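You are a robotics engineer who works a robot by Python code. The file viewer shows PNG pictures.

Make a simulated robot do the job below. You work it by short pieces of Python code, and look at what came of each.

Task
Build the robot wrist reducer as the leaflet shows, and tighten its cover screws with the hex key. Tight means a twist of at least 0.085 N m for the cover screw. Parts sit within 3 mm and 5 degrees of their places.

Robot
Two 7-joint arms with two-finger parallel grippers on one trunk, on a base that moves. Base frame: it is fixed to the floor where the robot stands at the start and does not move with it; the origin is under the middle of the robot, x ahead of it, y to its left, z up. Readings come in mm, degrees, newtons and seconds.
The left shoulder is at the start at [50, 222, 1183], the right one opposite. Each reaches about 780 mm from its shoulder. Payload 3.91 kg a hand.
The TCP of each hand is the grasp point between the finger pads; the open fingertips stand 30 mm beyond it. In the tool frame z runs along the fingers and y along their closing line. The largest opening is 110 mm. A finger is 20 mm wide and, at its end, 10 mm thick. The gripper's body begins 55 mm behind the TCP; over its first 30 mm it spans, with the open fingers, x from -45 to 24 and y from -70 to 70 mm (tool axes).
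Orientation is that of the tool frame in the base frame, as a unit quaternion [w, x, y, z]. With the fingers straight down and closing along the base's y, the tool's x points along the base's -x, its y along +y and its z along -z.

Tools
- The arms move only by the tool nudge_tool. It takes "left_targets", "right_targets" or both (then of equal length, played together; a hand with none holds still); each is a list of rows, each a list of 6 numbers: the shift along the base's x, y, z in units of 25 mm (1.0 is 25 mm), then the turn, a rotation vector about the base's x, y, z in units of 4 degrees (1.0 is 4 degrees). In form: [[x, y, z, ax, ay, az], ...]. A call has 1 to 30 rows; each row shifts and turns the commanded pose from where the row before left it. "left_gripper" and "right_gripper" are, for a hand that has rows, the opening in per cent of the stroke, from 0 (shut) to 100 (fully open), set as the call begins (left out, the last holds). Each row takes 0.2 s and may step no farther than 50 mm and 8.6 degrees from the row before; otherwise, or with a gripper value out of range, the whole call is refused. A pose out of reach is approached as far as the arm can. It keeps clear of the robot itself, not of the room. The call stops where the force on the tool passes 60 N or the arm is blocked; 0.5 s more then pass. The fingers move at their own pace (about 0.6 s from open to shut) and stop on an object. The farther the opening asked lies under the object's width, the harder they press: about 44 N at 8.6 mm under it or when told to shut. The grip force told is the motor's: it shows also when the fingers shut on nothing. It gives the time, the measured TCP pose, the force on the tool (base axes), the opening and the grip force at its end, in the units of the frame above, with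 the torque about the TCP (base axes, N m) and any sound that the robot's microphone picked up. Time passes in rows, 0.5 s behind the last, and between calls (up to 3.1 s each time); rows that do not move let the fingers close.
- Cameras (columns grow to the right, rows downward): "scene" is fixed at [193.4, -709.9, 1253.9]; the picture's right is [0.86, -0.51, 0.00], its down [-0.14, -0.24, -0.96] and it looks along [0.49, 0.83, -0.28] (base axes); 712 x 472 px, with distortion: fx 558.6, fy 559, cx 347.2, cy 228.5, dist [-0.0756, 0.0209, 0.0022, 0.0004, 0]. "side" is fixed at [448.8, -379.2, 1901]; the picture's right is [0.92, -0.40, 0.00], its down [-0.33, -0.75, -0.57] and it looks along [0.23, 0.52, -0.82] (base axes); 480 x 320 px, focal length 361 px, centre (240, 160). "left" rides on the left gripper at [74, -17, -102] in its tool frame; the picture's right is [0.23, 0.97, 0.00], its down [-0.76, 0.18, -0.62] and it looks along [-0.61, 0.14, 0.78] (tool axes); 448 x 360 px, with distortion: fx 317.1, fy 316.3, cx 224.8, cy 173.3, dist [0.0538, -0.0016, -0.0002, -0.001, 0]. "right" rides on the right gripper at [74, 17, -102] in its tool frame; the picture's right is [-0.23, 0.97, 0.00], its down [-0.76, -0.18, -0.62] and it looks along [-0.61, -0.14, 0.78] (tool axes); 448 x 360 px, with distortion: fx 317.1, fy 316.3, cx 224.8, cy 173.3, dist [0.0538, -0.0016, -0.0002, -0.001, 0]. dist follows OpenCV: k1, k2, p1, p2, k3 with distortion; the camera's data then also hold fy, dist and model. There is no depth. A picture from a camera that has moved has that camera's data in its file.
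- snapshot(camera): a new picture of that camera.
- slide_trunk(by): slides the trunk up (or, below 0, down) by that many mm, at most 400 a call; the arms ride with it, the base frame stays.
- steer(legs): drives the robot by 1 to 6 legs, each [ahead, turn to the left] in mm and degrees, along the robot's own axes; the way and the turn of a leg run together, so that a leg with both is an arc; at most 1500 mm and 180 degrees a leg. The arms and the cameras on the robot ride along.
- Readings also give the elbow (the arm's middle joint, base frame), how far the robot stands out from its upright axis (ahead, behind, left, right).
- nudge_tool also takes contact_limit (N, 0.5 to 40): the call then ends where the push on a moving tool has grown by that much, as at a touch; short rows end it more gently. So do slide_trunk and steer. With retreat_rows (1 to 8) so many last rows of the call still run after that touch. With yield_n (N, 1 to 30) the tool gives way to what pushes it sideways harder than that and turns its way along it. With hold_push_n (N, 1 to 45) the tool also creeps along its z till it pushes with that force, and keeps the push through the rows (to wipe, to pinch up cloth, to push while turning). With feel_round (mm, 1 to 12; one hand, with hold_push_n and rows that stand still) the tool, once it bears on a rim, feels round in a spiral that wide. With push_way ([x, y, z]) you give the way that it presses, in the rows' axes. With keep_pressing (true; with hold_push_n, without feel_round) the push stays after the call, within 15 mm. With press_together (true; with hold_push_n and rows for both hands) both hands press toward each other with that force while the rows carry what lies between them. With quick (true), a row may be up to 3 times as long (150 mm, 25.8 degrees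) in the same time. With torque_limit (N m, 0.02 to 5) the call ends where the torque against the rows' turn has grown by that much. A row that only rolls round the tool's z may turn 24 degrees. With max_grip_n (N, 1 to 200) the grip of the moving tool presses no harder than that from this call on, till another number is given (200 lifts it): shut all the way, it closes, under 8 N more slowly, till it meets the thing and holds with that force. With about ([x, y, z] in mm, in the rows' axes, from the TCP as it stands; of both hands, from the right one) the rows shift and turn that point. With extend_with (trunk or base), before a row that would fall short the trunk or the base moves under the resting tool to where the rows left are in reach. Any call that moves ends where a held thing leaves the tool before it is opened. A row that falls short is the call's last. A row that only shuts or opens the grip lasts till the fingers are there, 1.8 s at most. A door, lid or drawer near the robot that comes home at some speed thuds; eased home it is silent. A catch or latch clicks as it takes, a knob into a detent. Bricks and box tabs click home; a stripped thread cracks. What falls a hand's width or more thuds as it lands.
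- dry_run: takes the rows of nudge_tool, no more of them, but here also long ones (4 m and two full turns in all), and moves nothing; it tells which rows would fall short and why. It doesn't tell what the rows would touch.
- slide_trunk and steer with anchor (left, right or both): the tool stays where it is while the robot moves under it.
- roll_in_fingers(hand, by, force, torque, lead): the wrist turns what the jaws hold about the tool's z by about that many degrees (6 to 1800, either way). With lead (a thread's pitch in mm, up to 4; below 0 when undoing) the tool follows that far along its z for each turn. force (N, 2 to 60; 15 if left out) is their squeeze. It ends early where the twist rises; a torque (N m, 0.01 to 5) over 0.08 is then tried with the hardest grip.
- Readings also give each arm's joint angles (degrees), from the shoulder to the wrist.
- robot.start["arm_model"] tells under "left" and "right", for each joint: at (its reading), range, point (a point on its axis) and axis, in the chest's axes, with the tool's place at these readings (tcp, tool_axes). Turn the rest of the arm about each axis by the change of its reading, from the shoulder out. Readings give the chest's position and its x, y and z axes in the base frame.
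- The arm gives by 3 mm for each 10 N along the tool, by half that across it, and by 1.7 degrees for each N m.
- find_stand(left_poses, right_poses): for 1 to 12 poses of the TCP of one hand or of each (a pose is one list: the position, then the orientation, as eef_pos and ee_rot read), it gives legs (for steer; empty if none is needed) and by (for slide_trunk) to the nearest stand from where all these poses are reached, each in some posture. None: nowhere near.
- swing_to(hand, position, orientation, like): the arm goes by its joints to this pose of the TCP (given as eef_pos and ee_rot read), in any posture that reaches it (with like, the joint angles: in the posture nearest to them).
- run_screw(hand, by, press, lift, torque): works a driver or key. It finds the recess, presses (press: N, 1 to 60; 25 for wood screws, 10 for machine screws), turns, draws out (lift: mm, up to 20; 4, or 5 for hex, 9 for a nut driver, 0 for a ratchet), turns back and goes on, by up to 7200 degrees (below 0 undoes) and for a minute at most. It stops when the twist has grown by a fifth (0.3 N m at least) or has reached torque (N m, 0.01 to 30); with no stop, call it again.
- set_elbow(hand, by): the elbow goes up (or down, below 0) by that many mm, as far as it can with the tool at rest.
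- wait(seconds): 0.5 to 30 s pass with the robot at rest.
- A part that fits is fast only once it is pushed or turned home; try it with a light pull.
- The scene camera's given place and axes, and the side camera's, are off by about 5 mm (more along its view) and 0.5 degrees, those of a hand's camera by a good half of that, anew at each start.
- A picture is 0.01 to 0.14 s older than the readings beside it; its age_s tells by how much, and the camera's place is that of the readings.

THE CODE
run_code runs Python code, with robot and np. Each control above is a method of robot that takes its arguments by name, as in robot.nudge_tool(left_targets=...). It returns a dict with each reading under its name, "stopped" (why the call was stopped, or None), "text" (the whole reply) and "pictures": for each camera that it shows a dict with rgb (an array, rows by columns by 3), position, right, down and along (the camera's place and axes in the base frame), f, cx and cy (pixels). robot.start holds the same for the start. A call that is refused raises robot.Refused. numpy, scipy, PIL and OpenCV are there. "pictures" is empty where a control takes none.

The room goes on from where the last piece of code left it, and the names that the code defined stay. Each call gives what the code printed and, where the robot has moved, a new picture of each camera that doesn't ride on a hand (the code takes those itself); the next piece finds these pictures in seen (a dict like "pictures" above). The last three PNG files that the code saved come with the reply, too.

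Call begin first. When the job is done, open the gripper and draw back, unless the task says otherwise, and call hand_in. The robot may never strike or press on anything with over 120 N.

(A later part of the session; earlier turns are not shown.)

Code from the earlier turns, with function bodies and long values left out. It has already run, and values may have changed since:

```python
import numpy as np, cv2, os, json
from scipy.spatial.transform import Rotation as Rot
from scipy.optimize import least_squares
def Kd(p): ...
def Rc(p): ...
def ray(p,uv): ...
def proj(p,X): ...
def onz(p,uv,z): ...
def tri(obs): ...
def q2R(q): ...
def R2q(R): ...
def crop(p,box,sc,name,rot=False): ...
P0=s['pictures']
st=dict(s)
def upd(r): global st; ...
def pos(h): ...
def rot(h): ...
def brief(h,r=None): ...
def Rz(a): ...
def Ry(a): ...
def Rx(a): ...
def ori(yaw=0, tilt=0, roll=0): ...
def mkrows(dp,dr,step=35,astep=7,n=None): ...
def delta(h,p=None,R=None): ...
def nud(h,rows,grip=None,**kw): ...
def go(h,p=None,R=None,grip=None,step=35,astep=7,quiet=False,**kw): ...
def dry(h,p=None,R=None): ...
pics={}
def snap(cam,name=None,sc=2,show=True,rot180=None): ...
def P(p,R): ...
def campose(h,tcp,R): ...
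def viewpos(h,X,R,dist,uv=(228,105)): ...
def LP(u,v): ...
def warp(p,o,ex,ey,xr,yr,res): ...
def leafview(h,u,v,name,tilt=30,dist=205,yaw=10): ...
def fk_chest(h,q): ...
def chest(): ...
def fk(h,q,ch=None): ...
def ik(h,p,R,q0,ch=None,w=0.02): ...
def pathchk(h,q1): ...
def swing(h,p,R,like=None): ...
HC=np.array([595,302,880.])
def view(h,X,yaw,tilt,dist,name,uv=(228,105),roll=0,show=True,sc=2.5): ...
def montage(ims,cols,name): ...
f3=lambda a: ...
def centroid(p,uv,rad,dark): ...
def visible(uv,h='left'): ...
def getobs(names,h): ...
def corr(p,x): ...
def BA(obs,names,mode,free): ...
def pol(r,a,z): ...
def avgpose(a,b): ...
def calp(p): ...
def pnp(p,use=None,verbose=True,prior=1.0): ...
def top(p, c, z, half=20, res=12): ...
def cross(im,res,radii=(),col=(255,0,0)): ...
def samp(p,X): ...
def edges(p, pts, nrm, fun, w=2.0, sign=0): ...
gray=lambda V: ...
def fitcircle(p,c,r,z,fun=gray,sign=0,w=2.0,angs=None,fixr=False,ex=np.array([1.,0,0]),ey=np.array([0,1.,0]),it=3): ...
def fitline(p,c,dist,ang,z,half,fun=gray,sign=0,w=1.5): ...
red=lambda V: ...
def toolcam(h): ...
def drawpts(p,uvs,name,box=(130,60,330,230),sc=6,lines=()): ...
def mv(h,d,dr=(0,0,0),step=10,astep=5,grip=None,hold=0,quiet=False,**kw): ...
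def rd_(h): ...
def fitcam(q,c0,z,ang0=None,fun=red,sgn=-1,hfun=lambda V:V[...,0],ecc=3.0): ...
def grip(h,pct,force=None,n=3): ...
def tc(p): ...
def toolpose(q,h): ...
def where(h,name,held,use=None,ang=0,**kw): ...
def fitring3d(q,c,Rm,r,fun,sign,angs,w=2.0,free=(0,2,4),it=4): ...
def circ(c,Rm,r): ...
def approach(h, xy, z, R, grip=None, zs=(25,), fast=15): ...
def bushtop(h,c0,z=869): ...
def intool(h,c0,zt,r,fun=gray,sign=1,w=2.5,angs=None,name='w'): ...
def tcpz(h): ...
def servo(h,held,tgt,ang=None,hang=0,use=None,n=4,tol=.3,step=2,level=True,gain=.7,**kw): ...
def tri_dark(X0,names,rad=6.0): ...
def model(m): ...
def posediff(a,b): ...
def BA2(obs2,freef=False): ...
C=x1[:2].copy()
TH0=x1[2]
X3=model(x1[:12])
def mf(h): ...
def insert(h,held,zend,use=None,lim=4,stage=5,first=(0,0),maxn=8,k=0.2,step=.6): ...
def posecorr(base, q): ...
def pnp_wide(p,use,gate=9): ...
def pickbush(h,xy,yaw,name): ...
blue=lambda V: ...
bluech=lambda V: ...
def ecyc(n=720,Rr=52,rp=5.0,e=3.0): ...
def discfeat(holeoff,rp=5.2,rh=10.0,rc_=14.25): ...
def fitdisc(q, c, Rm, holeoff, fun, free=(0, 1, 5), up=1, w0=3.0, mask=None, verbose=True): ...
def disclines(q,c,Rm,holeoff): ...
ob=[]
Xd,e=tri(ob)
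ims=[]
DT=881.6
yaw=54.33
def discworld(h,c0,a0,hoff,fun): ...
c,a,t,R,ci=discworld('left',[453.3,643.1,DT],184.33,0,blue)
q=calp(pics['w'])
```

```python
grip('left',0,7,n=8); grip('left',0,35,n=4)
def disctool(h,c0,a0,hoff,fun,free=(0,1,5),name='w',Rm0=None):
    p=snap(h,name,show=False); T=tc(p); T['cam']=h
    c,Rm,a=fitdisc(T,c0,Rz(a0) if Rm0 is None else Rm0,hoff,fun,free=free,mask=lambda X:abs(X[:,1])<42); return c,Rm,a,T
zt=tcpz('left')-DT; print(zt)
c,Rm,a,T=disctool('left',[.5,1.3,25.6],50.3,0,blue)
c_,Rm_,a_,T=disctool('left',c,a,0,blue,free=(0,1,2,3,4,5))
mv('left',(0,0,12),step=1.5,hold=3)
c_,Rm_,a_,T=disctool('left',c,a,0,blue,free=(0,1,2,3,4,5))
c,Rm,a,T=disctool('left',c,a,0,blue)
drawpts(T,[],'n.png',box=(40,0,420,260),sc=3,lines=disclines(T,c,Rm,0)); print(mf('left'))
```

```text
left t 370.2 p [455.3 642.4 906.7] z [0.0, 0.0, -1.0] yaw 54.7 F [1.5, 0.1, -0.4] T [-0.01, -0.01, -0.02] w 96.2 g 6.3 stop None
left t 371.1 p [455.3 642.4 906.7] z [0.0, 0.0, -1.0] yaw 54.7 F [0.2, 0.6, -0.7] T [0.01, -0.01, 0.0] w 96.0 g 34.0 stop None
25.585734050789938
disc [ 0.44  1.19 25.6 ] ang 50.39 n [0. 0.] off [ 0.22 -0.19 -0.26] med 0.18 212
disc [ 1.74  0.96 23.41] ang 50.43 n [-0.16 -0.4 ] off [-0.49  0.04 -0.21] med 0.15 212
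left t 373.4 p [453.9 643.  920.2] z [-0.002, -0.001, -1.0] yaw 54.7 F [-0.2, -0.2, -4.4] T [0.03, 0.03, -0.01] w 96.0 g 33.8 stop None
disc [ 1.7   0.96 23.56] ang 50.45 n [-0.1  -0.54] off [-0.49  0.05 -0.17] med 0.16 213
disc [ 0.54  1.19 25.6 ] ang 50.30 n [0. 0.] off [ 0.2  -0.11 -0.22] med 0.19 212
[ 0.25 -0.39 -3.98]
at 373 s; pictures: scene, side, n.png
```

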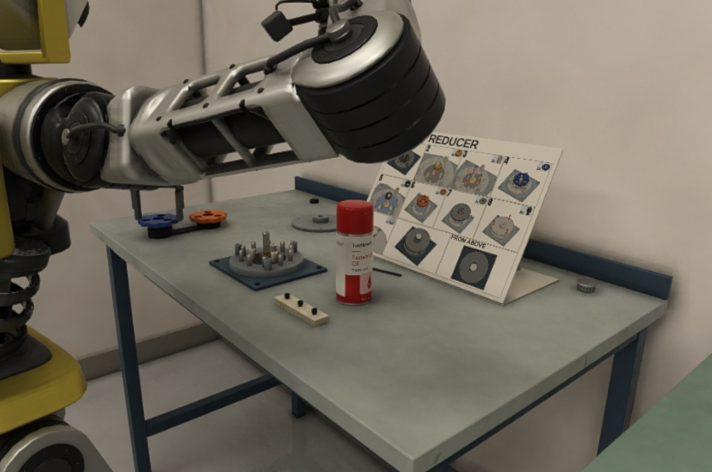

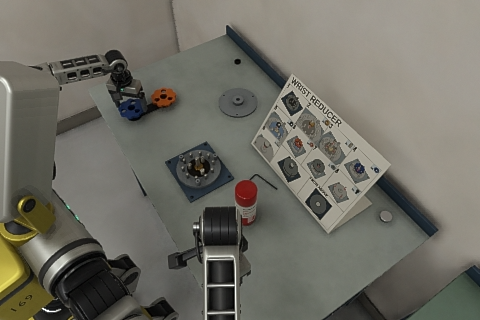

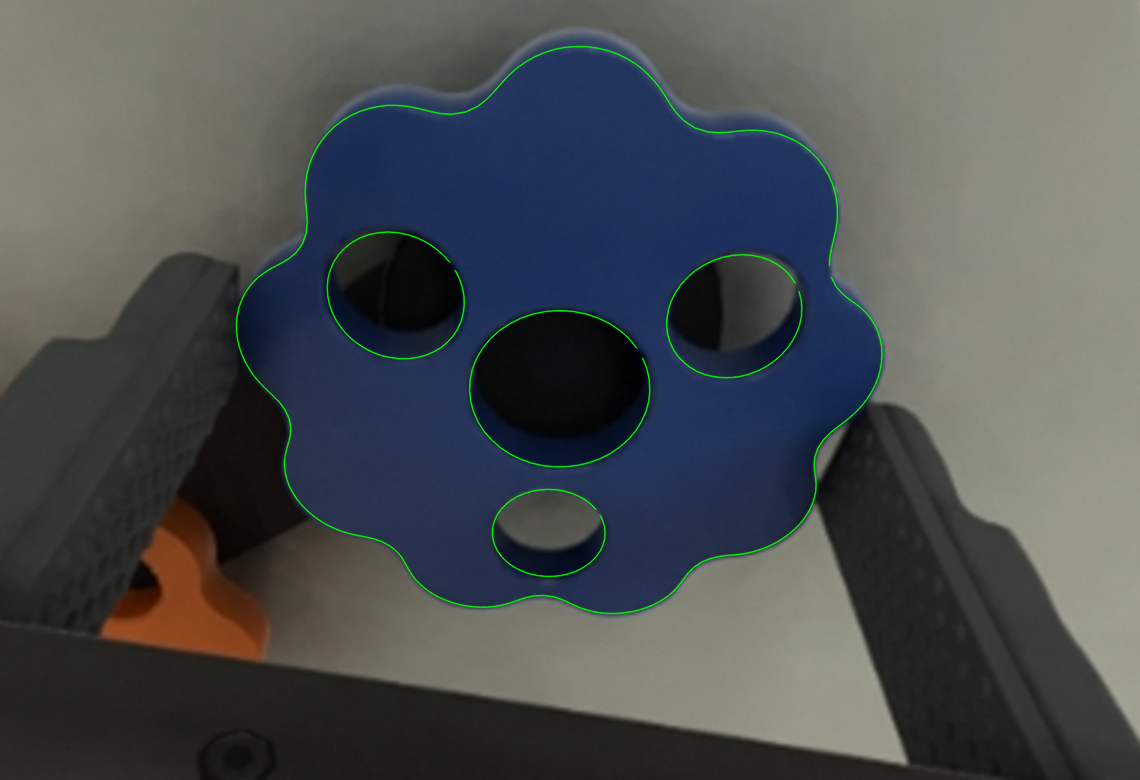

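```python
held=np.array([1.4,1.0,24.1]); hang=50.4
tgB=pol(3,TH0-90,0); 
mv('left',(0,0,80),step=10,quiet=True)
R_=ori(54.7-25.0,0); t_=tgB-R_@held
go('left',[t_[0]-20,t_[1]+100,1000],R_,step=15,astep=3)
go('left',[t_[0],t_[1],1000],R_,step=10,astep=3)
go('left',[t_[0],t_[1],975],R_,step=3,contact_limit=3)
upd(robot.wait(seconds=.5))
q,t,R,X,a=where('left','w',held,'rpb',hang); print(tgB)
c_,Rm_,a_,T=disctool('left',c,50.4,0,blue,free=(0,1,2,3,4,5))
drawpts(q,[o[2] for o in q['ob']],'o.png',box=(0,0,448,260),sc=3); print(st['left_joint angles'])
```

```text
left t 379.9 p [576.3 398.6 998.6] z [-0.005, -0.005, -1.0] yaw 29.9 F [0.3, 1.2, -4.0] T [0.04, -0.02, 0.0] w 96.0 g 34.3 stop None
left t 382.4 p [ 596.7  297.8 1001.3] z [-0.001, 0.004, -1.0] yaw 29.3 F [-0.3, 0.3, -4.4] T [0.01, -0.01, -0.02] w 96.0 g 33.8 stop None
left t 384.5 p [596.  297.3 973.5] z [0.004, -0.001, -1.0] yaw 29.8 F [0.1, -0.5, -4.0] T [0.02, 0.02, 0.01] w 96.0 g 34.1 stop None
pnp n 3 med 0.06 corr [-0.31  0.02 -0.23 -0.03 -0.04 -0.01] dworld [ 0.12 -0.31  0.19]
tcp [595.42 296.26 974.45] read [596.  297.1 973.8] held [593.83 296.47 950.34] tilt [0.28 0.08] dir 159.28
[594.54 297.06   0.  ]
disc [ 1.79  0.95 23.46] ang 50.28 n [-0.22  0.26] off [-0.53 -0.01 -0.19] med 0.14 214
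[87.6, 16.1, -90.8, 76.5, -92.2, 87.8, -111.3]
at 385 s; pictures: scene, side, o.png
```

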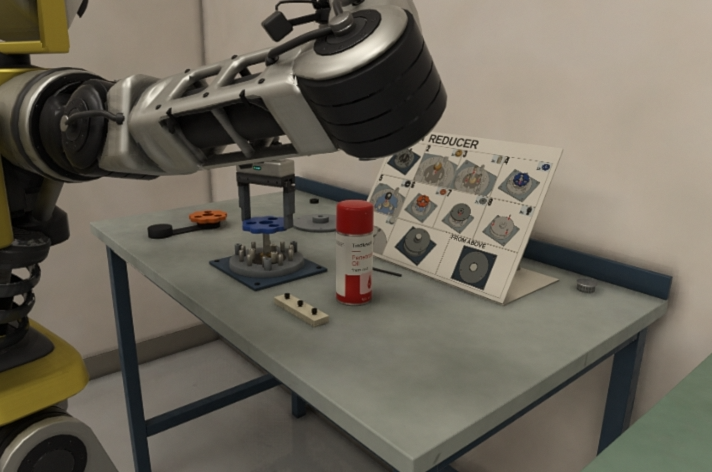

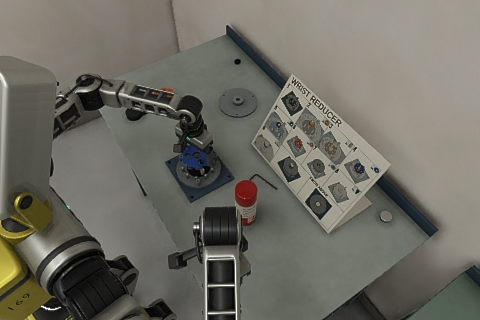

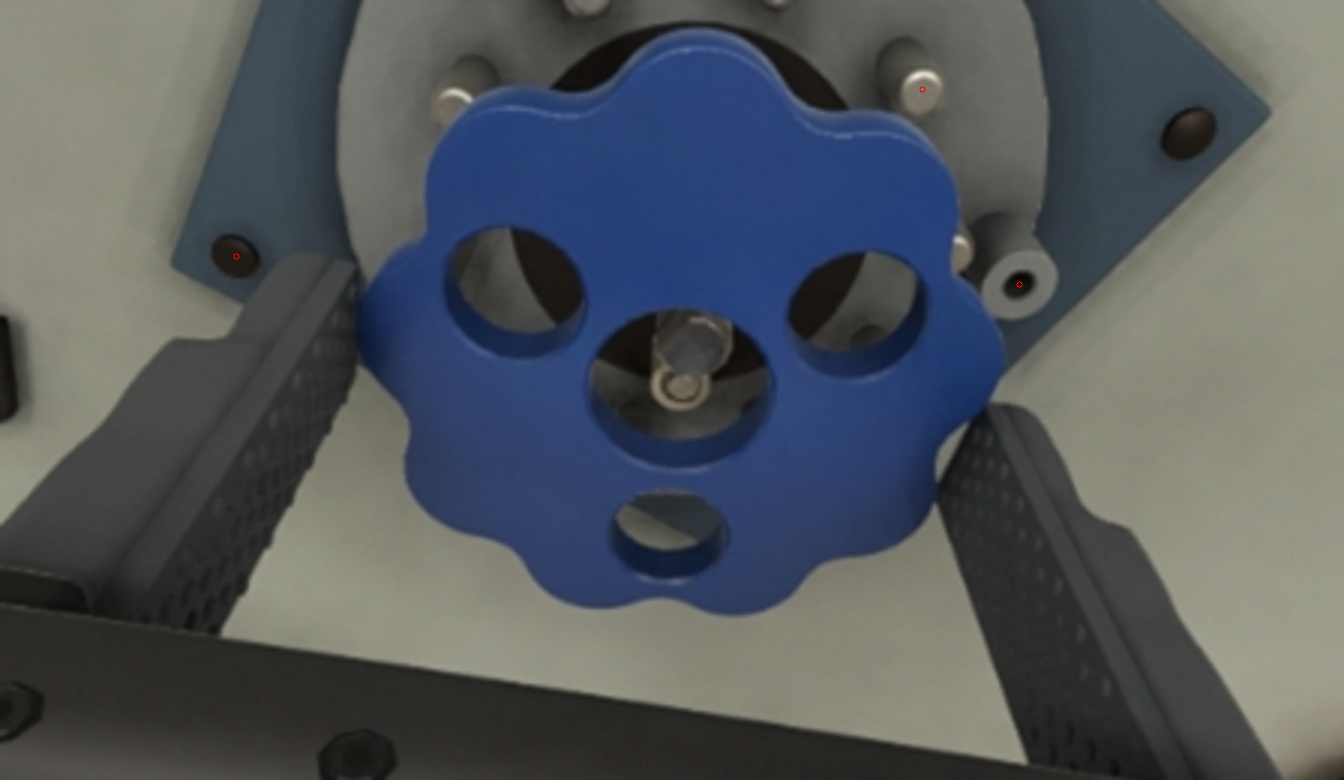

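```python
held=np.array([1.6,.96,23.8])
r=mv('left',(0.5,0.5,-20),step=1.2,contact_limit=2.5,hold=1)
q,t,R,X,a=where('left','w',held,'rpb',hang)
if not r['stopped']:
    r=mv('left',np.r_[(tgB-X)[:2]*.7,910-X[2]],step=1.0,contact_limit=2.5,hold=2)
    q,t,R,X,a=where('left','w',held,'rpb',hang)
drawpts(q,[o[2] for o in q['ob']],'o.png',box=(0,0,448,260),sc=3,lines=[proj(q,circ(X3[k],np.eye(3),4.5 if k[0]=='r' else 6.6)) for k in X3 if k[0] in 'ro']);
```

```text
left t 388.8 p [594.9 296.8 953.7] z [0.006, 0.002, -1.0] yaw 29.7 F [0.4, 0.0, -3.6] T [-0.02, 0.01, 0.02] w 96.0 g 33.8 stop None
pnp n 4 med 0.03 corr [-0.44  0.12  0.17 -0.09 -0.08  0.11] dworld [ 0.44 -0.18 -0.06]
tcp [594.66 296.2  953.47] read [594.9 296.8 953.7] held [592.88 296.25 929.67] tilt [0.2  0.03] dir 159.44
left t 393.4 p [596.4 296.5 934.1] z [0.006, 0.002, -1.0] yaw 29.7 F [-0.8, 0.0, -3.5] T [0.02, 0.01, -0.02] w 96.0 g 34.1 stop None
pnp n 5 med 0.06 corr [-0.66  0.34  0.24  0.04 -0.33  0.02] dworld [ 0.76 -0.2   0.03]
tcp [596.45 296.46 934.26] read [596.4 296.5 934.1] held [594.66 296.61 910.45] tilt [0.17 0.27] dir 159.51
at 393 s; pictures: scene, side, o.png
```

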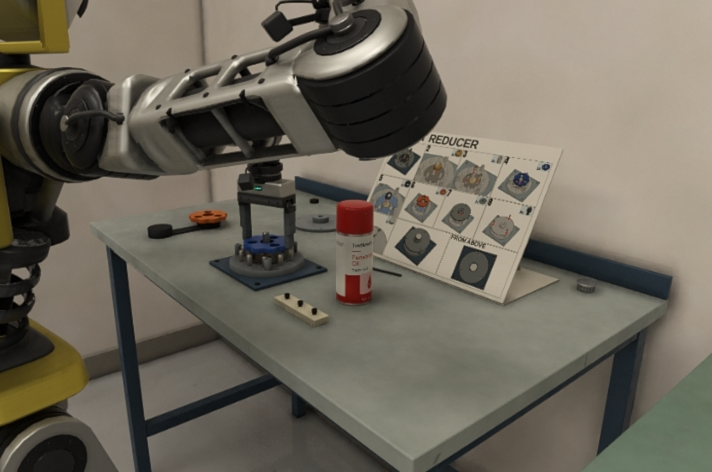

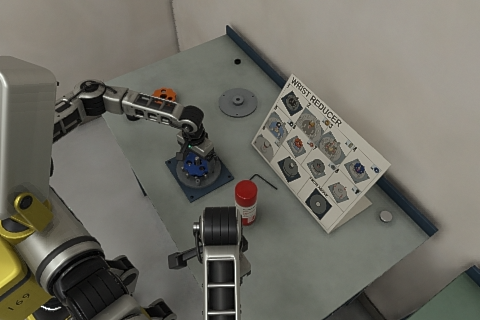

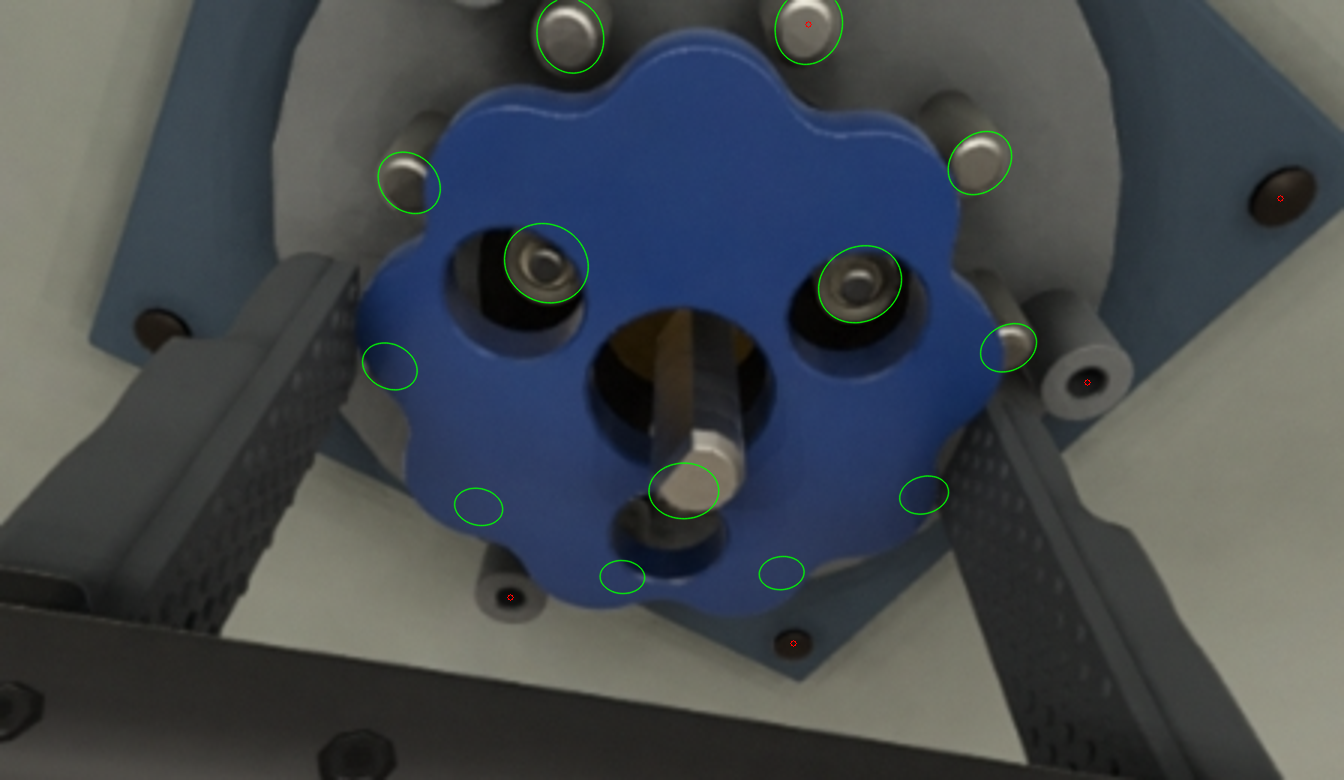

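```python
r=mv('left',(0,0.4,-3),step=.5,contact_limit=2.5,hold=2)
q,t,R,X,a=where('left','w',held,'rpb',hang); print(X-tgB)
r=mv('left',np.r_[(tgB-X)[:2]*.5,-6.5],step=.4,contact_limit=3,hold=2)
upd(robot.wait(seconds=.5)); print(mf('left'))
q,t,R,X,a=where('left','w',held,'rpb',hang); print(X-tgB)
c_,Rm_,a_,T=disctool('left',c,50.4,0,blue,free=(0,1,2,3,4,5))
drawpts(q,[o[2] for o in q['ob']],'p.png',box=(0,0,448,260),sc=3);
```

```text
left t 395.4 p [596.3 296.1 930.6] z [0.006, 0.002, -1.0] yaw 29.7 F [-0.2, 1.0, -4.7] T [0.0, 0.01, 0.01] w 96.0 g 33.9 stop None
pnp n 3 med 0.02 corr [ 0.06  0.62  0.04  0.06 -0.03  0.37] dworld [0.33 0.4  0.36]
tcp [597.11 297.05 930.74] read [596.3 296.1 930.6] held [595.44 297.06 906.93] tilt [ 0.47 -0.04] dir 159.58
[  0.9   -0.01 906.93]
left t 399.4 p [596.3 296.3 923.5] z [0.006, 0.002, -1.0] yaw 29.7 F [-1.0, 0.0, -4.0] T [-0.01, 0.01, 0.0] w 96.0 g 33.5 stop None
[-0.31  0.46 -3.72]
pnp n 3 med 0.02 corr [-0.33  0.27 -0.01 -0.03 -0.03  0.22] dworld [ 0.37 -0.1   0.18]
tcp [596.59 296.46 924.19] read [596.4 296.3 923.5] held [594.88 296.49 900.38] tilt [ 0.36 -0.01] dir 159.48
[  0.34  -0.58 900.38]
disc [ 1.76  0.96 23.4 ] ang 50.43 n [-0.55  0.07] off [-0.5  -0.22 -0.13] med 0.13 201
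at 400 s; pictures: scene, side, p.png
```

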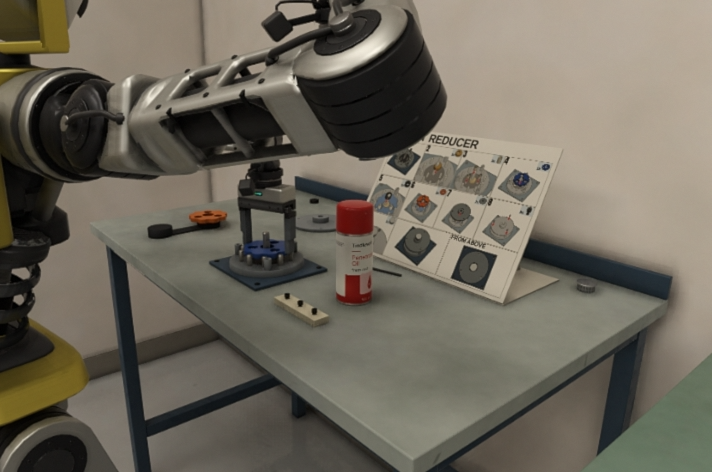

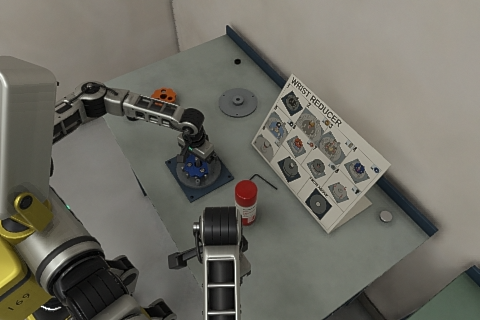

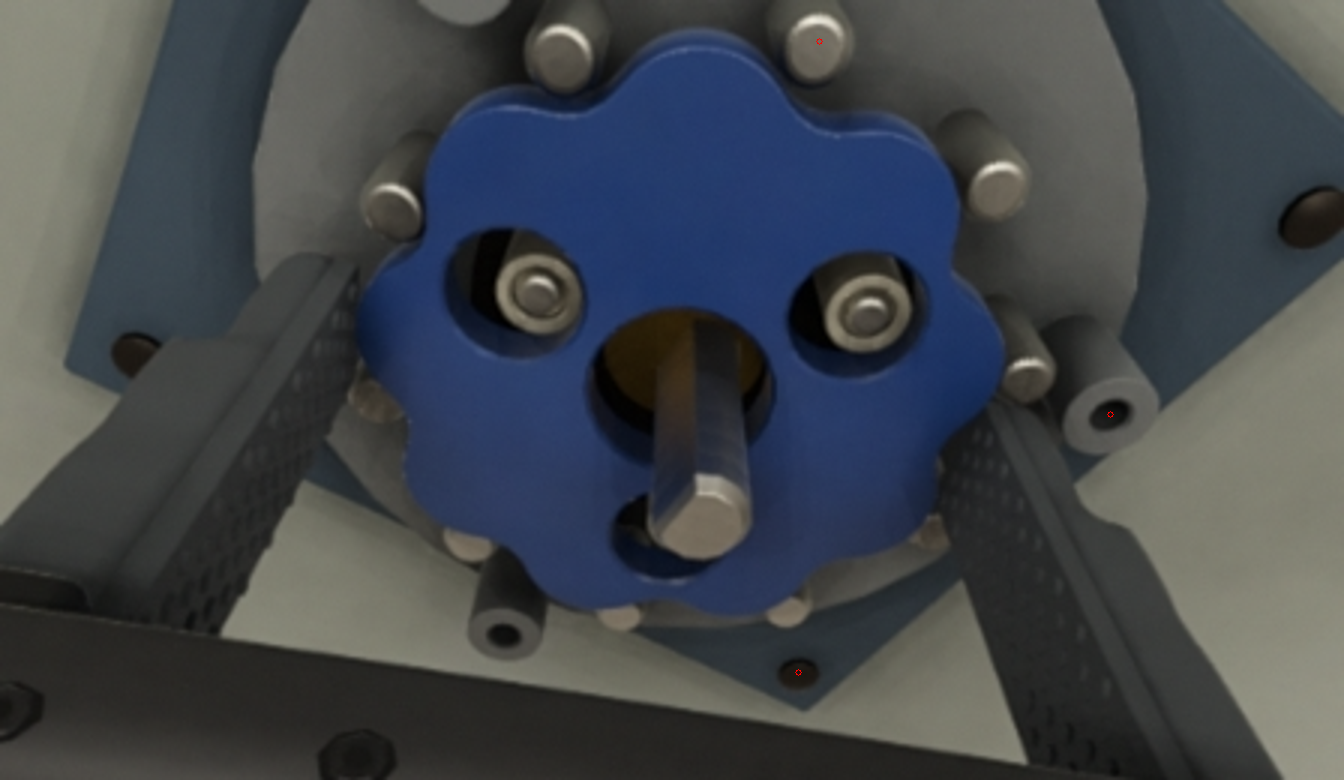

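```python
r=mv('left',(0,0.1,-8),step=.4,contact_limit=3,hold=2)
upd(robot.wait(seconds=.5)); print(mf('left'),st['left_ft_torque'])
q,t,R,X,a=where('left','w',held,'rpb',hang); print(X-tgB)
c_,Rm_,a_,T=disctool('left',c,50.4,0,blue,free=(0,1,2,3,4,5))
drawpts(q,[o[2] for o in q['ob']],'q.png',box=(0,0,448,260),sc=3);
```

```text
left t 402.0 p [597.5 296.2 922.3] z [0.006, -0.0, -1.0] yaw 29.5 F [0.5, 0.2, -2.8] T [-0.05, -0.01, -0.08] w 96.0 g 34.5 stop stopped in row 8 (left hand): the force on the tool changed by as much as was asked; the commanded pose now lies on the row's line, as far along as the tool got
[-0.54  0.21 -2.72] [-0.03, -0.04, -0.09]
pnp n 8 med 0.17 corr [-0.07 -0.36  1.08  0.06 -0.17 -0.07] dworld [ 0.34  0.21 -1.07]
tcp [597.31 296.97 921.64] read [597.5 296.2 922.3] held [595.57 297.07 897.83] tilt [0.28 0.14] dir 159.23
[  1.03   0.01 897.83]
disc [ 1.77  0.98 23.38] ang 50.43 n [-0.49 -0.03] off [-0.49 -0.18 -0.2 ] med 0.13 202
at 402 s; pictures: scene, side, q.png
```

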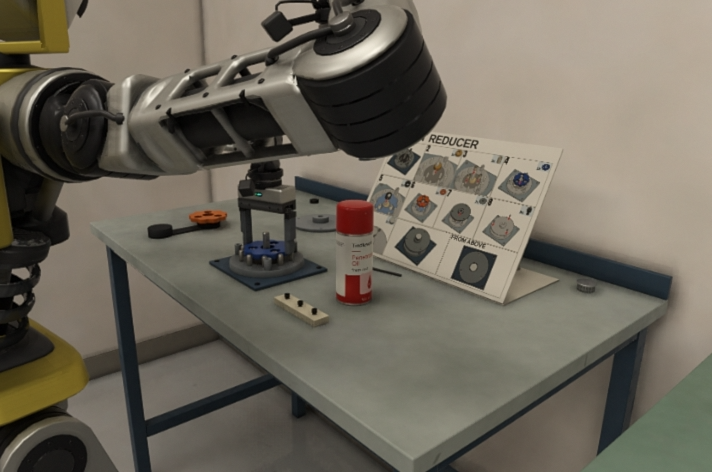

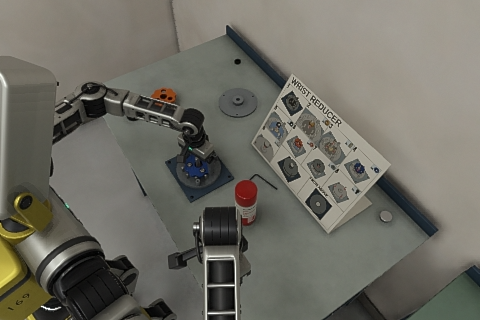

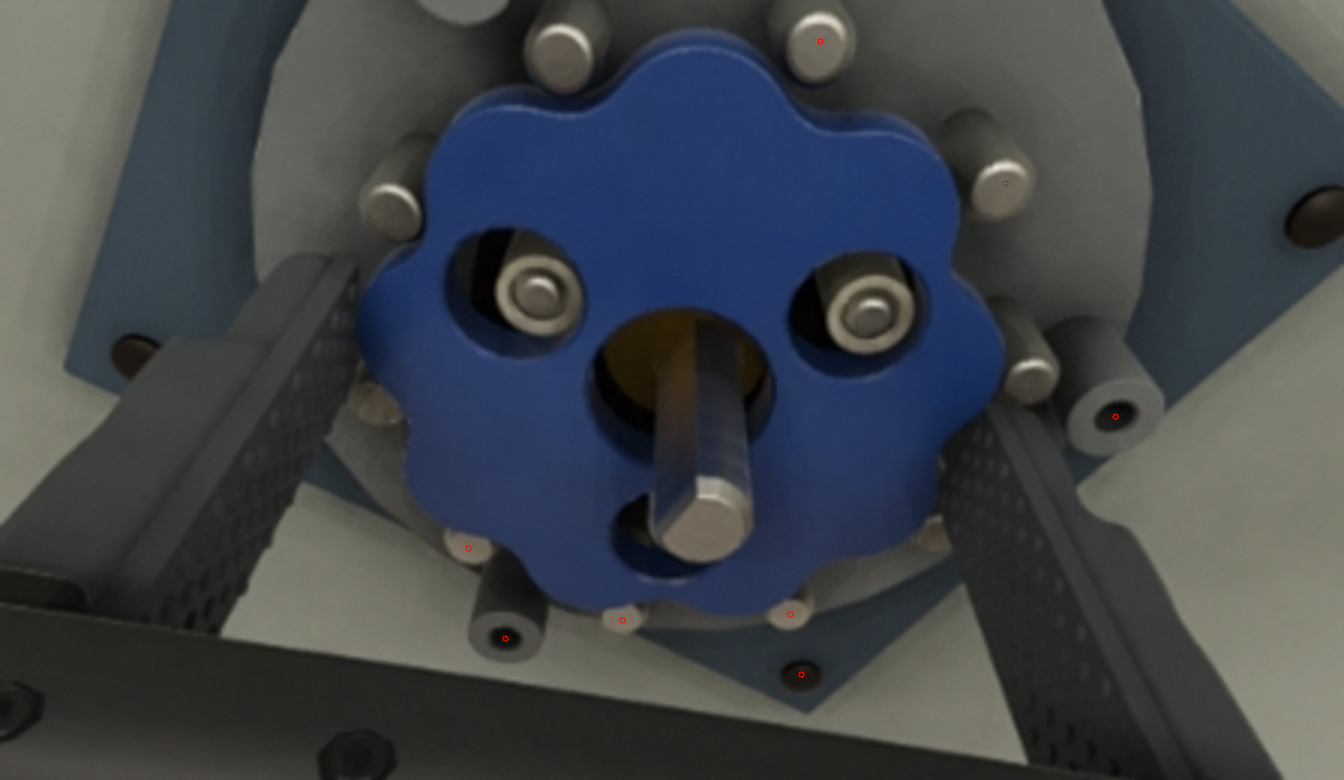

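```python
mv('left',(-.2,0,0),(0,0,-.5),astep=.25,hold=2)
r=mv('left',(0,0,-7),step=.4,contact_limit=5,hold=2)
upd(robot.wait(seconds=.5)); print(mf('left'),st['left_ft_torque'])
q,t,R,X,a=where('left','w',held,'pb',hang); print(X-tgB)
c_,Rm_,a_,T=disctool('left',c,50.4,0,blue,free=(0,1,2,3,4,5))
drawpts(q,[],'r.png',box=(0,0,448,260),sc=3);
```

```text
left t 403.4 p [597.6 296.2 922.3] z [0.007, -0.002, -1.0] yaw 29.5 F [-0.1, 0.0, -3.2] T [-0.03, -0.04, -0.02] w 96.0 g 34.2 stop None
left t 405.9 p [596.4 295.9 921.8] z [0.01, -0.008, -1.0] yaw 29.2 F [-1.3, 0.4, -2.6] T [-0.07, -0.04, -0.06] w 96.0 g 33.7 stop stopped in row 10 (left hand): the force on the tool changed by as much as was asked; the commanded pose now lies on the row's line, as far along as the tool got
[-0.18 -0.32 -3.12] [-0.02, -0.05, -0.04]
pnp n 3 med 0.03 corr [-0.14  0.14  0.77  0.22 -0.27 -0.2 ] dworld [ 0.53  0.29 -0.51]
tcp [596.43 296.66 921.01] read [596.4 295.9 921.8] held [594.78 296.7  897.2 ] tilt [ 0.53 -0.06] dir 158.78
[  0.25  -0.37 897.2 ]
disc [ 1.54  1.02 23.94] ang 50.41 n [-0.75  0.12] off [-0.32 -0.15 -0.13] med 0.13 202
at 406 s; pictures: scene, side, r.png
```

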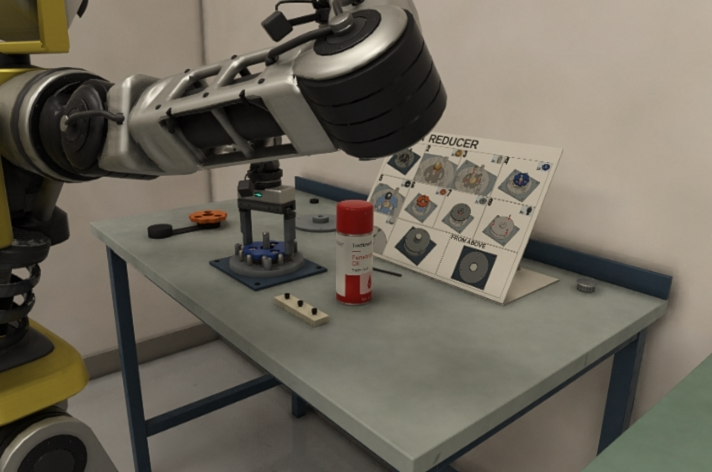

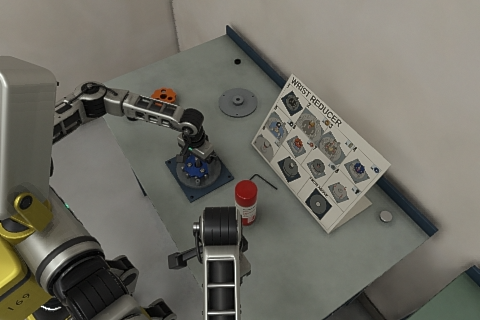

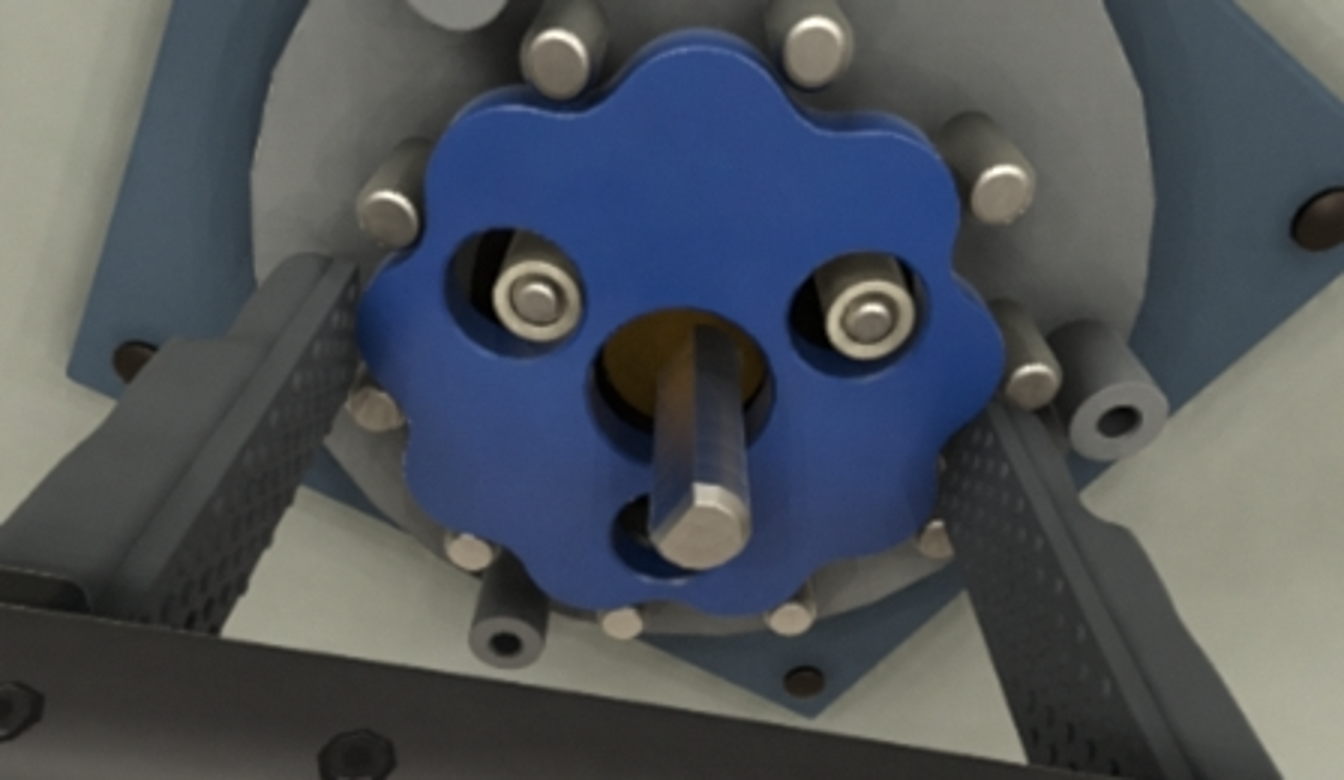

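```python
mv('left',(0,0,.7),step=.4,quiet=True)
grip('left',91,n=5); print(st['text'].split('\n')[-3:])
a1=drawpts(snap('left','w',show=False),[],None,box=(60,0,400,240),sc=2)
mv('left',(0,0,12),step=1.2,contact_limit=4)
mv('left',(0,0,60),step=8,grip=100)
view('left',HC,30,-10,230,'v4',show=False); q=pnp(pics['v4'],'rpb')
c,Rm,a=fitdisc(q,np.r_[tgB[:2],884.5],Rz(159.3),0,blue,free=(0,1,2,3,4,5))
montage([a1,drawpts(q,[],None,box=(110,10,350,200),sc=4,lines=disclines(q,c,Rm,0))],2,'s.png')
```

```text
left t 408.5 p [597.3 296.  921.2] z [0.006, 0.002, -1.0] yaw 29.3 F [-0.3, 0.1, 1.7] T [0.12, 0.02, -0.05] w 99.9 g 0.1 stop None
['stands out: [550.0, 293.0, 343.0, 580.0]', 'chest position: [146.1, 70.8, 1189.3]', 'chest axes: [[0.9301, 0.3674, 0.0], [-0.3674, 0.9301, 0.0], [0.0, 0.0, 1.0]]']
left t 410.8 p [598.1 295.9 934.3] z [0.006, -0.0, -1.0] yaw 29.4 F [0.5, 0.1, 1.2] T [-0.01, 0.0, 0.0] w 99.9 g 0.0 stop None
left t 412.9 p [596.7 297.  993.6] z [0.006, -0.0, -1.0] yaw 29.4 F [1.2, -0.4, -0.8] T [0.01, 0.0, -0.01] w 109.6 g 0.1 stop None
left t 413.6 p [592.3 290.1 986.7] z [-0.148, -0.087, -0.985] yaw 29.7 F [0.1, -0.4, -0.6] T [0.0, -0.01, 0.01] w 109.6 g 0.0 stop None
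v4 cam in tool [  74.03  -17.47 -103.5 ] [87.2, 12.6, -88.1, 66.9, -84.2, 94.5, -117.2]
pnp n 15 med 0.09 corr [-0.04  0.95 -0.22 -0.11 -0.12  0.04] dworld [0.57 0.45 0.65]
disc [594.9  297.82 883.66] ang 159.66 n [-0.05 -0.25] off [-0.46 -0.21 -0.28] med 0.18 275
at 414 s; pictures: scene, side, s.png
```

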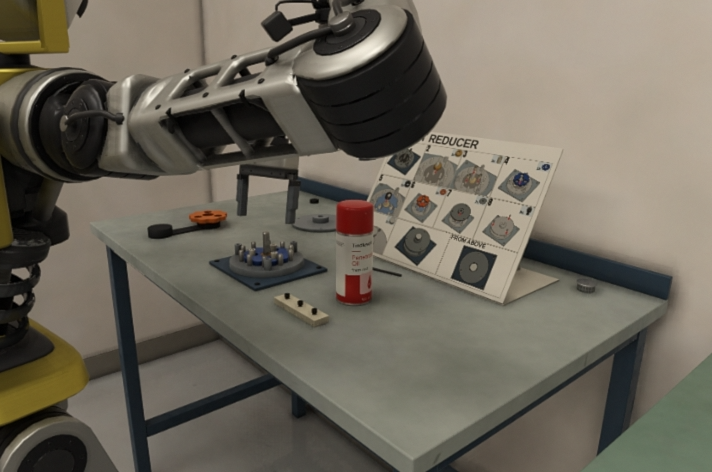

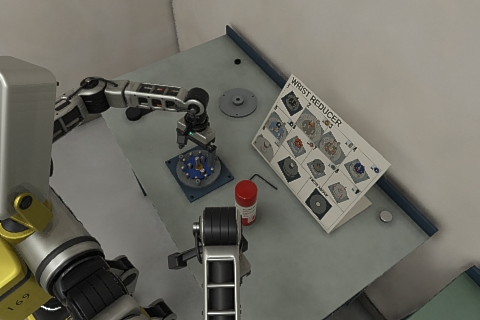

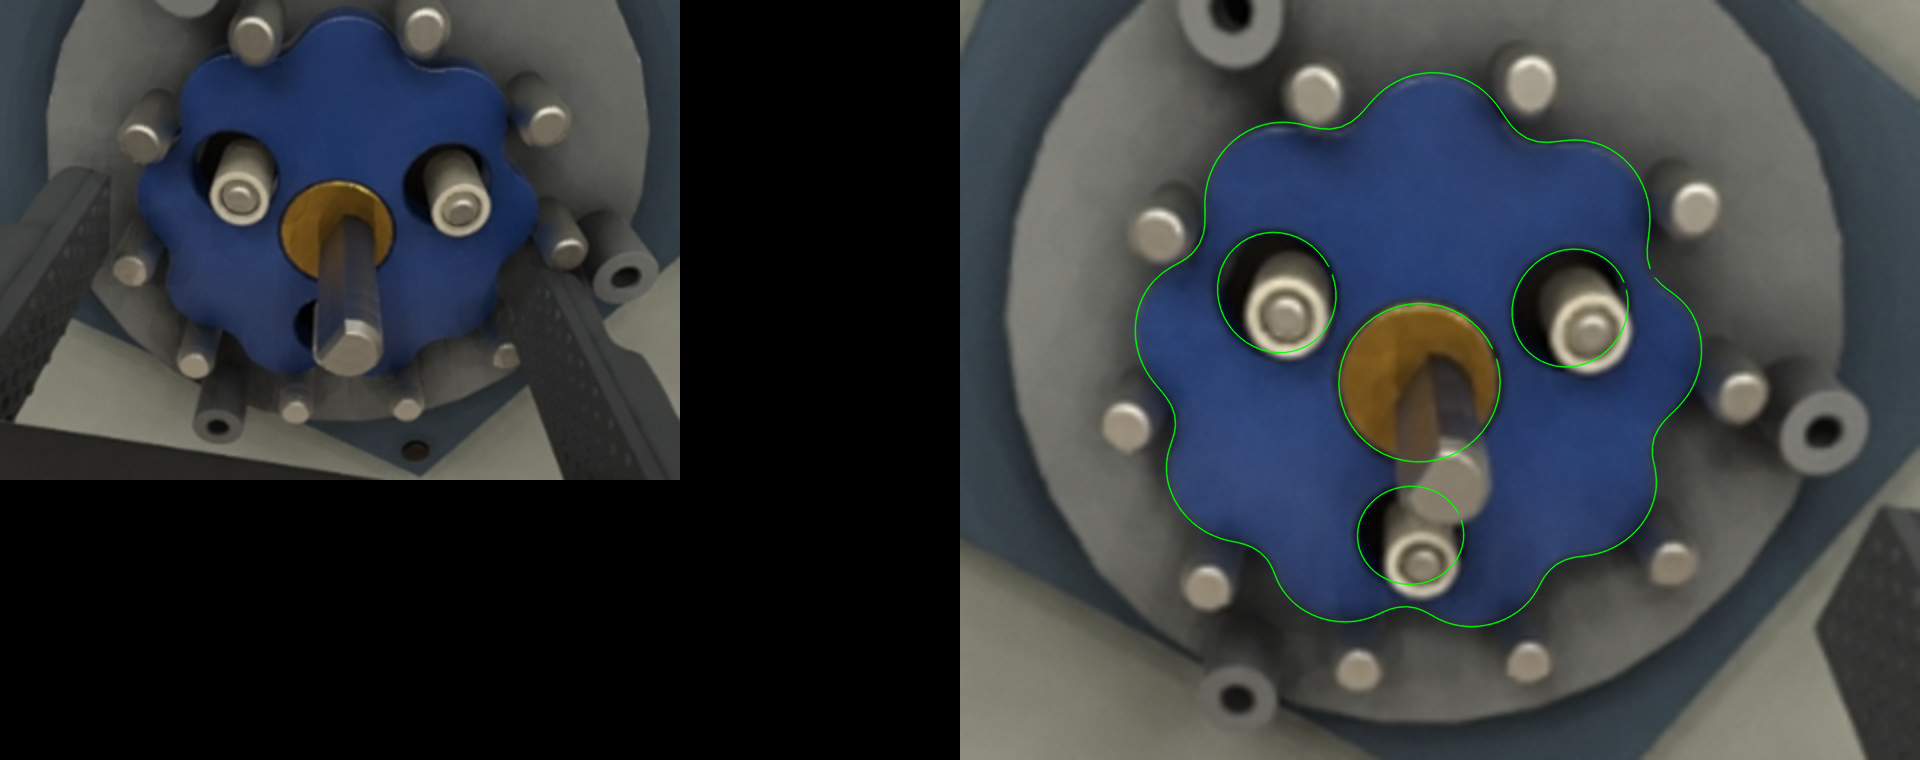

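```python
E0=np.array([505,-318.]); en=np.array([.9867,.1626]); et=np.array([-.1626,.9867])
def edge(p): return (np.array(p[:2])-E0)@en,(np.array(p[:2])-E0)@et
def stand(d,al,hd,dz=0): return (np.r_[E0-d*en+al*et,1184+dz],Rz(hd))
print(edge(st['robot x, y, heading']),edge((938,768)),edge((1078,-96)),edge(C))
BK=np.array([938,768,880.])
for hd in(-35,-50,-65):
  for al in(800,880,950):
    for dz in(0,-80):
        ch=stand(230,al,hd,dz); sh=ch[0]+ch[1]@[50,222,0]; dirn=np.degrees(np.arctan2(*(BK-sh)[1::-1])); out=[]
        for tilt in(15,25,35):
            R_=ori(dirn,tilt); tp=BK+[0,0,-25]-R_[:,2]*27
            q,e=ik('left',tp,R_,[90,50,-95,50,-85,70,-135],ch); out.append('%d:e%.0f j4=%.0f j2=%.0f j7=%.0f'%(tilt,e,q[3],q[1],q[6]))
        print(hd,al,dz,'dir %.0f'%dirn,out)
for a in[(0,396),(100,365),(208,330)]: print('wall foot',onz(P0['scene'],a,0))
print('green',[onz(P0['scene'],a,850) for a in[(612,470),(710,355)]])
```

```text
(np.float64(-295.42476), np.float64(439.79132999999996)) (np.float64(603.8247), np.float64(1001.1504)) (np.float64(601.4763), np.float64(125.87760000000002)) (np.float64(188.35850882329507), np.float64(595.3252354312789))
-35 800 0 dir 16 ['15:e12 j4=13 j2=56 j7=-172', '25:e0 j4=34 j2=66 j7=-158', '35:e0 j4=52 j2=74 j7=-136']
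-35 800 -80 dir 16 ['15:e5 j4=14 j2=58 j7=-172', '25:e0 j4=44 j2=72 j7=-154', '35:e0 j4=60 j2=80 j7=-139']
-35 880 0 dir 9 ['15:e9 j4=13 j2=49 j7=-172', '25:e0 j4=38 j2=61 j7=-155', '35:e0 j4=54 j2=68 j7=-134']
-35 880 -80 dir 9 ['15:e1 j4=15 j2=51 j7=-172', '25:e0 j4=47 j2=67 j7=-152', '35:e0 j4=62 j2=74 j7=-137']
-35 950 0 dir 3 ['15:e12 j4=13 j2=43 j7=-172', '25:e0 j4=35 j2=54 j7=-157', '35:e0 j4=52 j2=61 j7=-137']
-35 950 -80 dir 3 ['15:e4 j4=14 j2=45 j7=-172', '25:e0 j4=44 j2=59 j7=-154', '35:e0 j4=60 j2=67 j7=-139']
-50 800 0 dir 21 ['15:e1 j4=15 j2=75 j7=-172', '25:e0 j4=46 j2=89 j7=-151', '35:e0 j4=59 j2=95 j7=-127']
-50 800 -80 dir 21 ['15:e0 j4=30 j2=86 j7=-164', '25:e0 j4=53 j2=97 j7=-148', '35:e0 j4=67 j2=103 j7=-133']
-50 880 0 dir 14 ['15:e0 j4=30 j2=76 j7=-164', '25:e0 j4=52 j2=86 j7=-145', '35:e0 j4=64 j2=91 j7=-123']
-50 880 -80 dir 14 ['15:e0 j4=40 j2=83 j7=-159', '25:e0 j4=59 j2=92 j7=-145', '35:e0 j4=71 j2=98 j7=-131']
-50 950 0 dir 8 ['15:e0 j4=32 j2=71 j7=-162', '25:e0 j4=53 j2=81 j7=-144', '35:e0 j4=65 j2=85 j7=-123']
-50 950 -80 dir 8 ['15:e0 j4=41 j2=77 j7=-158', '25:e0 j4=59 j2=86 j7=-145', '35:e0 j4=72 j2=92 j7=-131']
-65 800 0 dir 27 ['15:e4 j4=14 j2=104 j7=-172', '25:e0 j4=43 j2=111 j7=-152', '35:e0 j4=57 j2=113 j7=-129']
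-65 800 -80 dir 27 ['15:e0 j4=25 j2=104 j7=-167', '25:e0 j4=51 j2=116 j7=-150', '35:e0 j4=65 j2=121 j7=-133']
-65 880 0 dir 20 ['15:e0 j4=33 j2=96 j7=-165', '25:e0 j4=54 j2=106 j7=-144', '35:e0 j4=65 j2=110 j7=-120']
-65 880 -80 dir 20 ['15:e0 j4=42 j2=105 j7=-158', '25:e0 j4=60 j2=113 j7=-144', '35:e0 j4=72 j2=118 j7=-129']
-65 950 0 dir 13 ['15:e0 j4=40 j2=93 j7=-160', '25:e0 j4=57 j2=101 j7=-141', '35:e0 j4=69 j2=106 j7=-117']
-65 950 -80 dir 13 ['15:e0 j4=47 j2=101 j7=-155', '25:e0 j4=64 j2=108 j7=-142', '35:e0 j4=75 j2=113 j7=-127']
wall foot [ -49.   1621.19    0.  ]
wall foot [ 342.48 1682.03    0.  ]
wall foot [ 859.58 1776.36    0.  ]
green [array([ 673.68, -440.83,  850.  ]), array([1015.22, -366.8 ,  850.  ])]
at 414 s; pictures: none, as the robot has not moved
```

```python
go('left',[520,350,1150],ori(40,0),step=25,quiet=True)
go('left',[440,420,1170],ori(50,0),step=25,quiet=True)
go('right',[520,-80,1190],ori(0,0),step=25,quiet=True)
print(st['left_elbow'],st['right_elbow'],st['stands out'],st['robot x, y, heading'])
r=upd(robot.steer(legs=[[0,78]])); print(r['stopped'],st['robot x, y, heading'],edge(st['robot x, y, heading']))
```

```text
[205.6, 565.4, 1273.3] [434.8, -341.2, 1294.2] [450.0, 293.0, 499.0, 559.0] [142.0, 67.9, 21.5]
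None [143.9, 71.2, 98.5] (np.float64(-293.01345000000003), np.float64(442.7385))
at 422 s; pictures: scene, side
```

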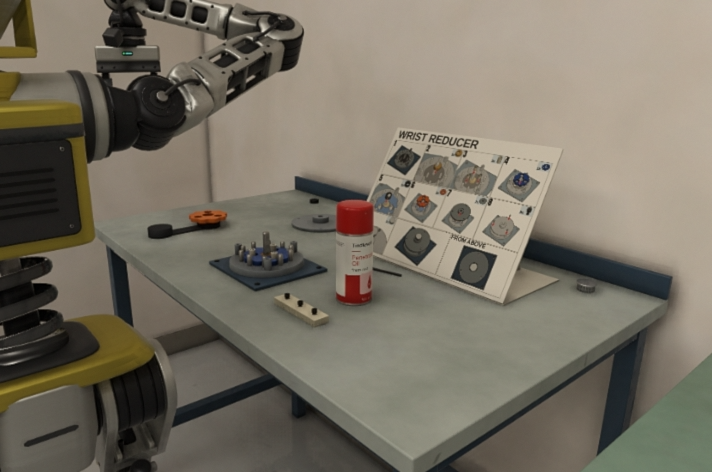

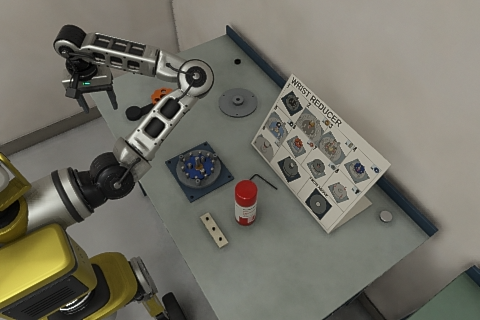

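```python
X,e=tri([(seen['scene'],(160,343)),(seen['side'],(137,259))]); print(X,e,edge(X))
X,e=tri([(seen['scene'],(150,345)),(seen['side'],(127,257))]); print(X,e,edge(X))
r=upd(robot.steer(legs=[[0,.8],[530,0]])); print(r['stopped'],st['robot x, y, heading'],edge(st['robot x, y, heading']))
r=upd(robot.steer(legs=[[0,-50-st['robot x, y, heading'][2]]])); print(r['stopped'],st['robot x, y, heading'],edge(st['robot x, y, heading']))
```

```text
[322.29  75.95 857.46] [array([-5.1, -0.6]), array([ 2.7, -0.1])] (np.float64(-116.22075378495178), np.float64(418.41900282784445))
[303.05  92.84 852.63] [array([-10.2,  -1.4]), array([ 5.3, -0.1])] (np.float64(-132.45824980892698), np.float64(438.21077720218835))
None [55.0, 599.4, 98.9] (np.float64(-294.84576), np.float64(978.36858))
None [61.0, 598.3, -48.2] (np.float64(-289.10442000000006), np.float64(976.30761))
at 432 s; pictures: scene, side
```

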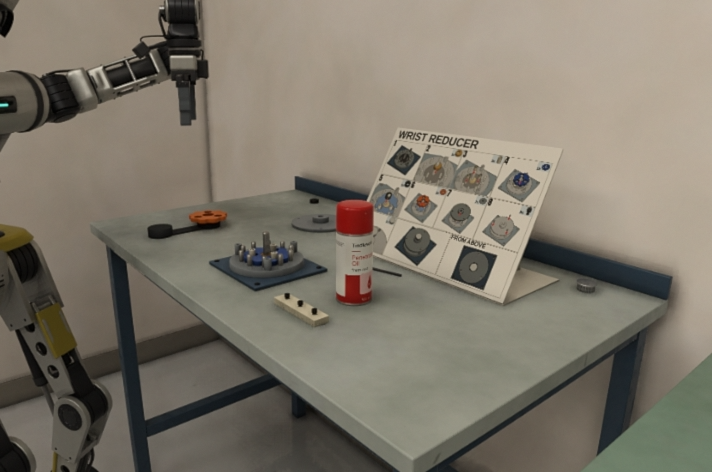

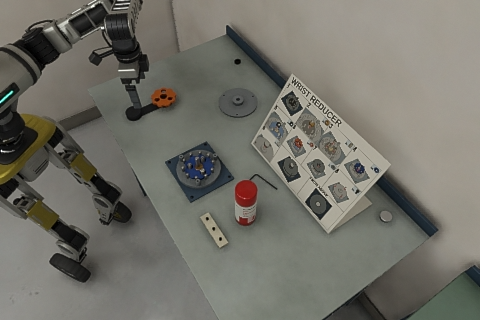

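```python
r=upd(robot.steer(legs=[[100,0]],contact_limit=10)); print(r['stopped'],st['robot x, y, heading'],edge(st['robot x, y, heading']))
print(pos('left'),st['left_joint angles'],st['left_elbow'])
print(dry('left',[700,680,1080],ori(14,20)))
go('left',[700,680,1080],ori(14,20),step=25); print(st['left_joint angles'],st['left_elbow'])
view('left',(938,768,860),14,20,260,'bk0',sc=3);
```

```text
None [127.2, 523.7, -48.4] (np.float64(-235.91484), np.float64(891.9356700000001))
[ 556.5  366.3 1171.3] [114.6, 49.6, -87.6, 103.4, -69.0, 106.6, -94.4] [611.7, 637.2, 1271.6]
every row is in reach
left t 438.2 p [ 701.1  680.  1079.1] z [0.331, 0.082, -0.94] yaw 13.9 F [-0.1, -0.1, 0.0] T [-0.04, -0.03, -0.01] w 109.6 g 0.1 stop None
[109.9, 111.2, -88.8, 121.6, -105.3, 103.8, -112.6] [483.5, 884.9, 1156.2]
left t 439.8 p [861.9 737.7 969.8] z [0.329, 0.084, -0.941] yaw 13.9 F [-0.6, 0.0, -0.3] T [-0.03, -0.04, -0.03] w 109.6 g 0.1 stop None
bk0 cam in tool [  72.36  -16.22 -105.82] [102.1, 96.7, -107.2, 77.2, -104.6, 70.3, -134.0]
at 440 s; pictures: scene, side, bk0.png
```

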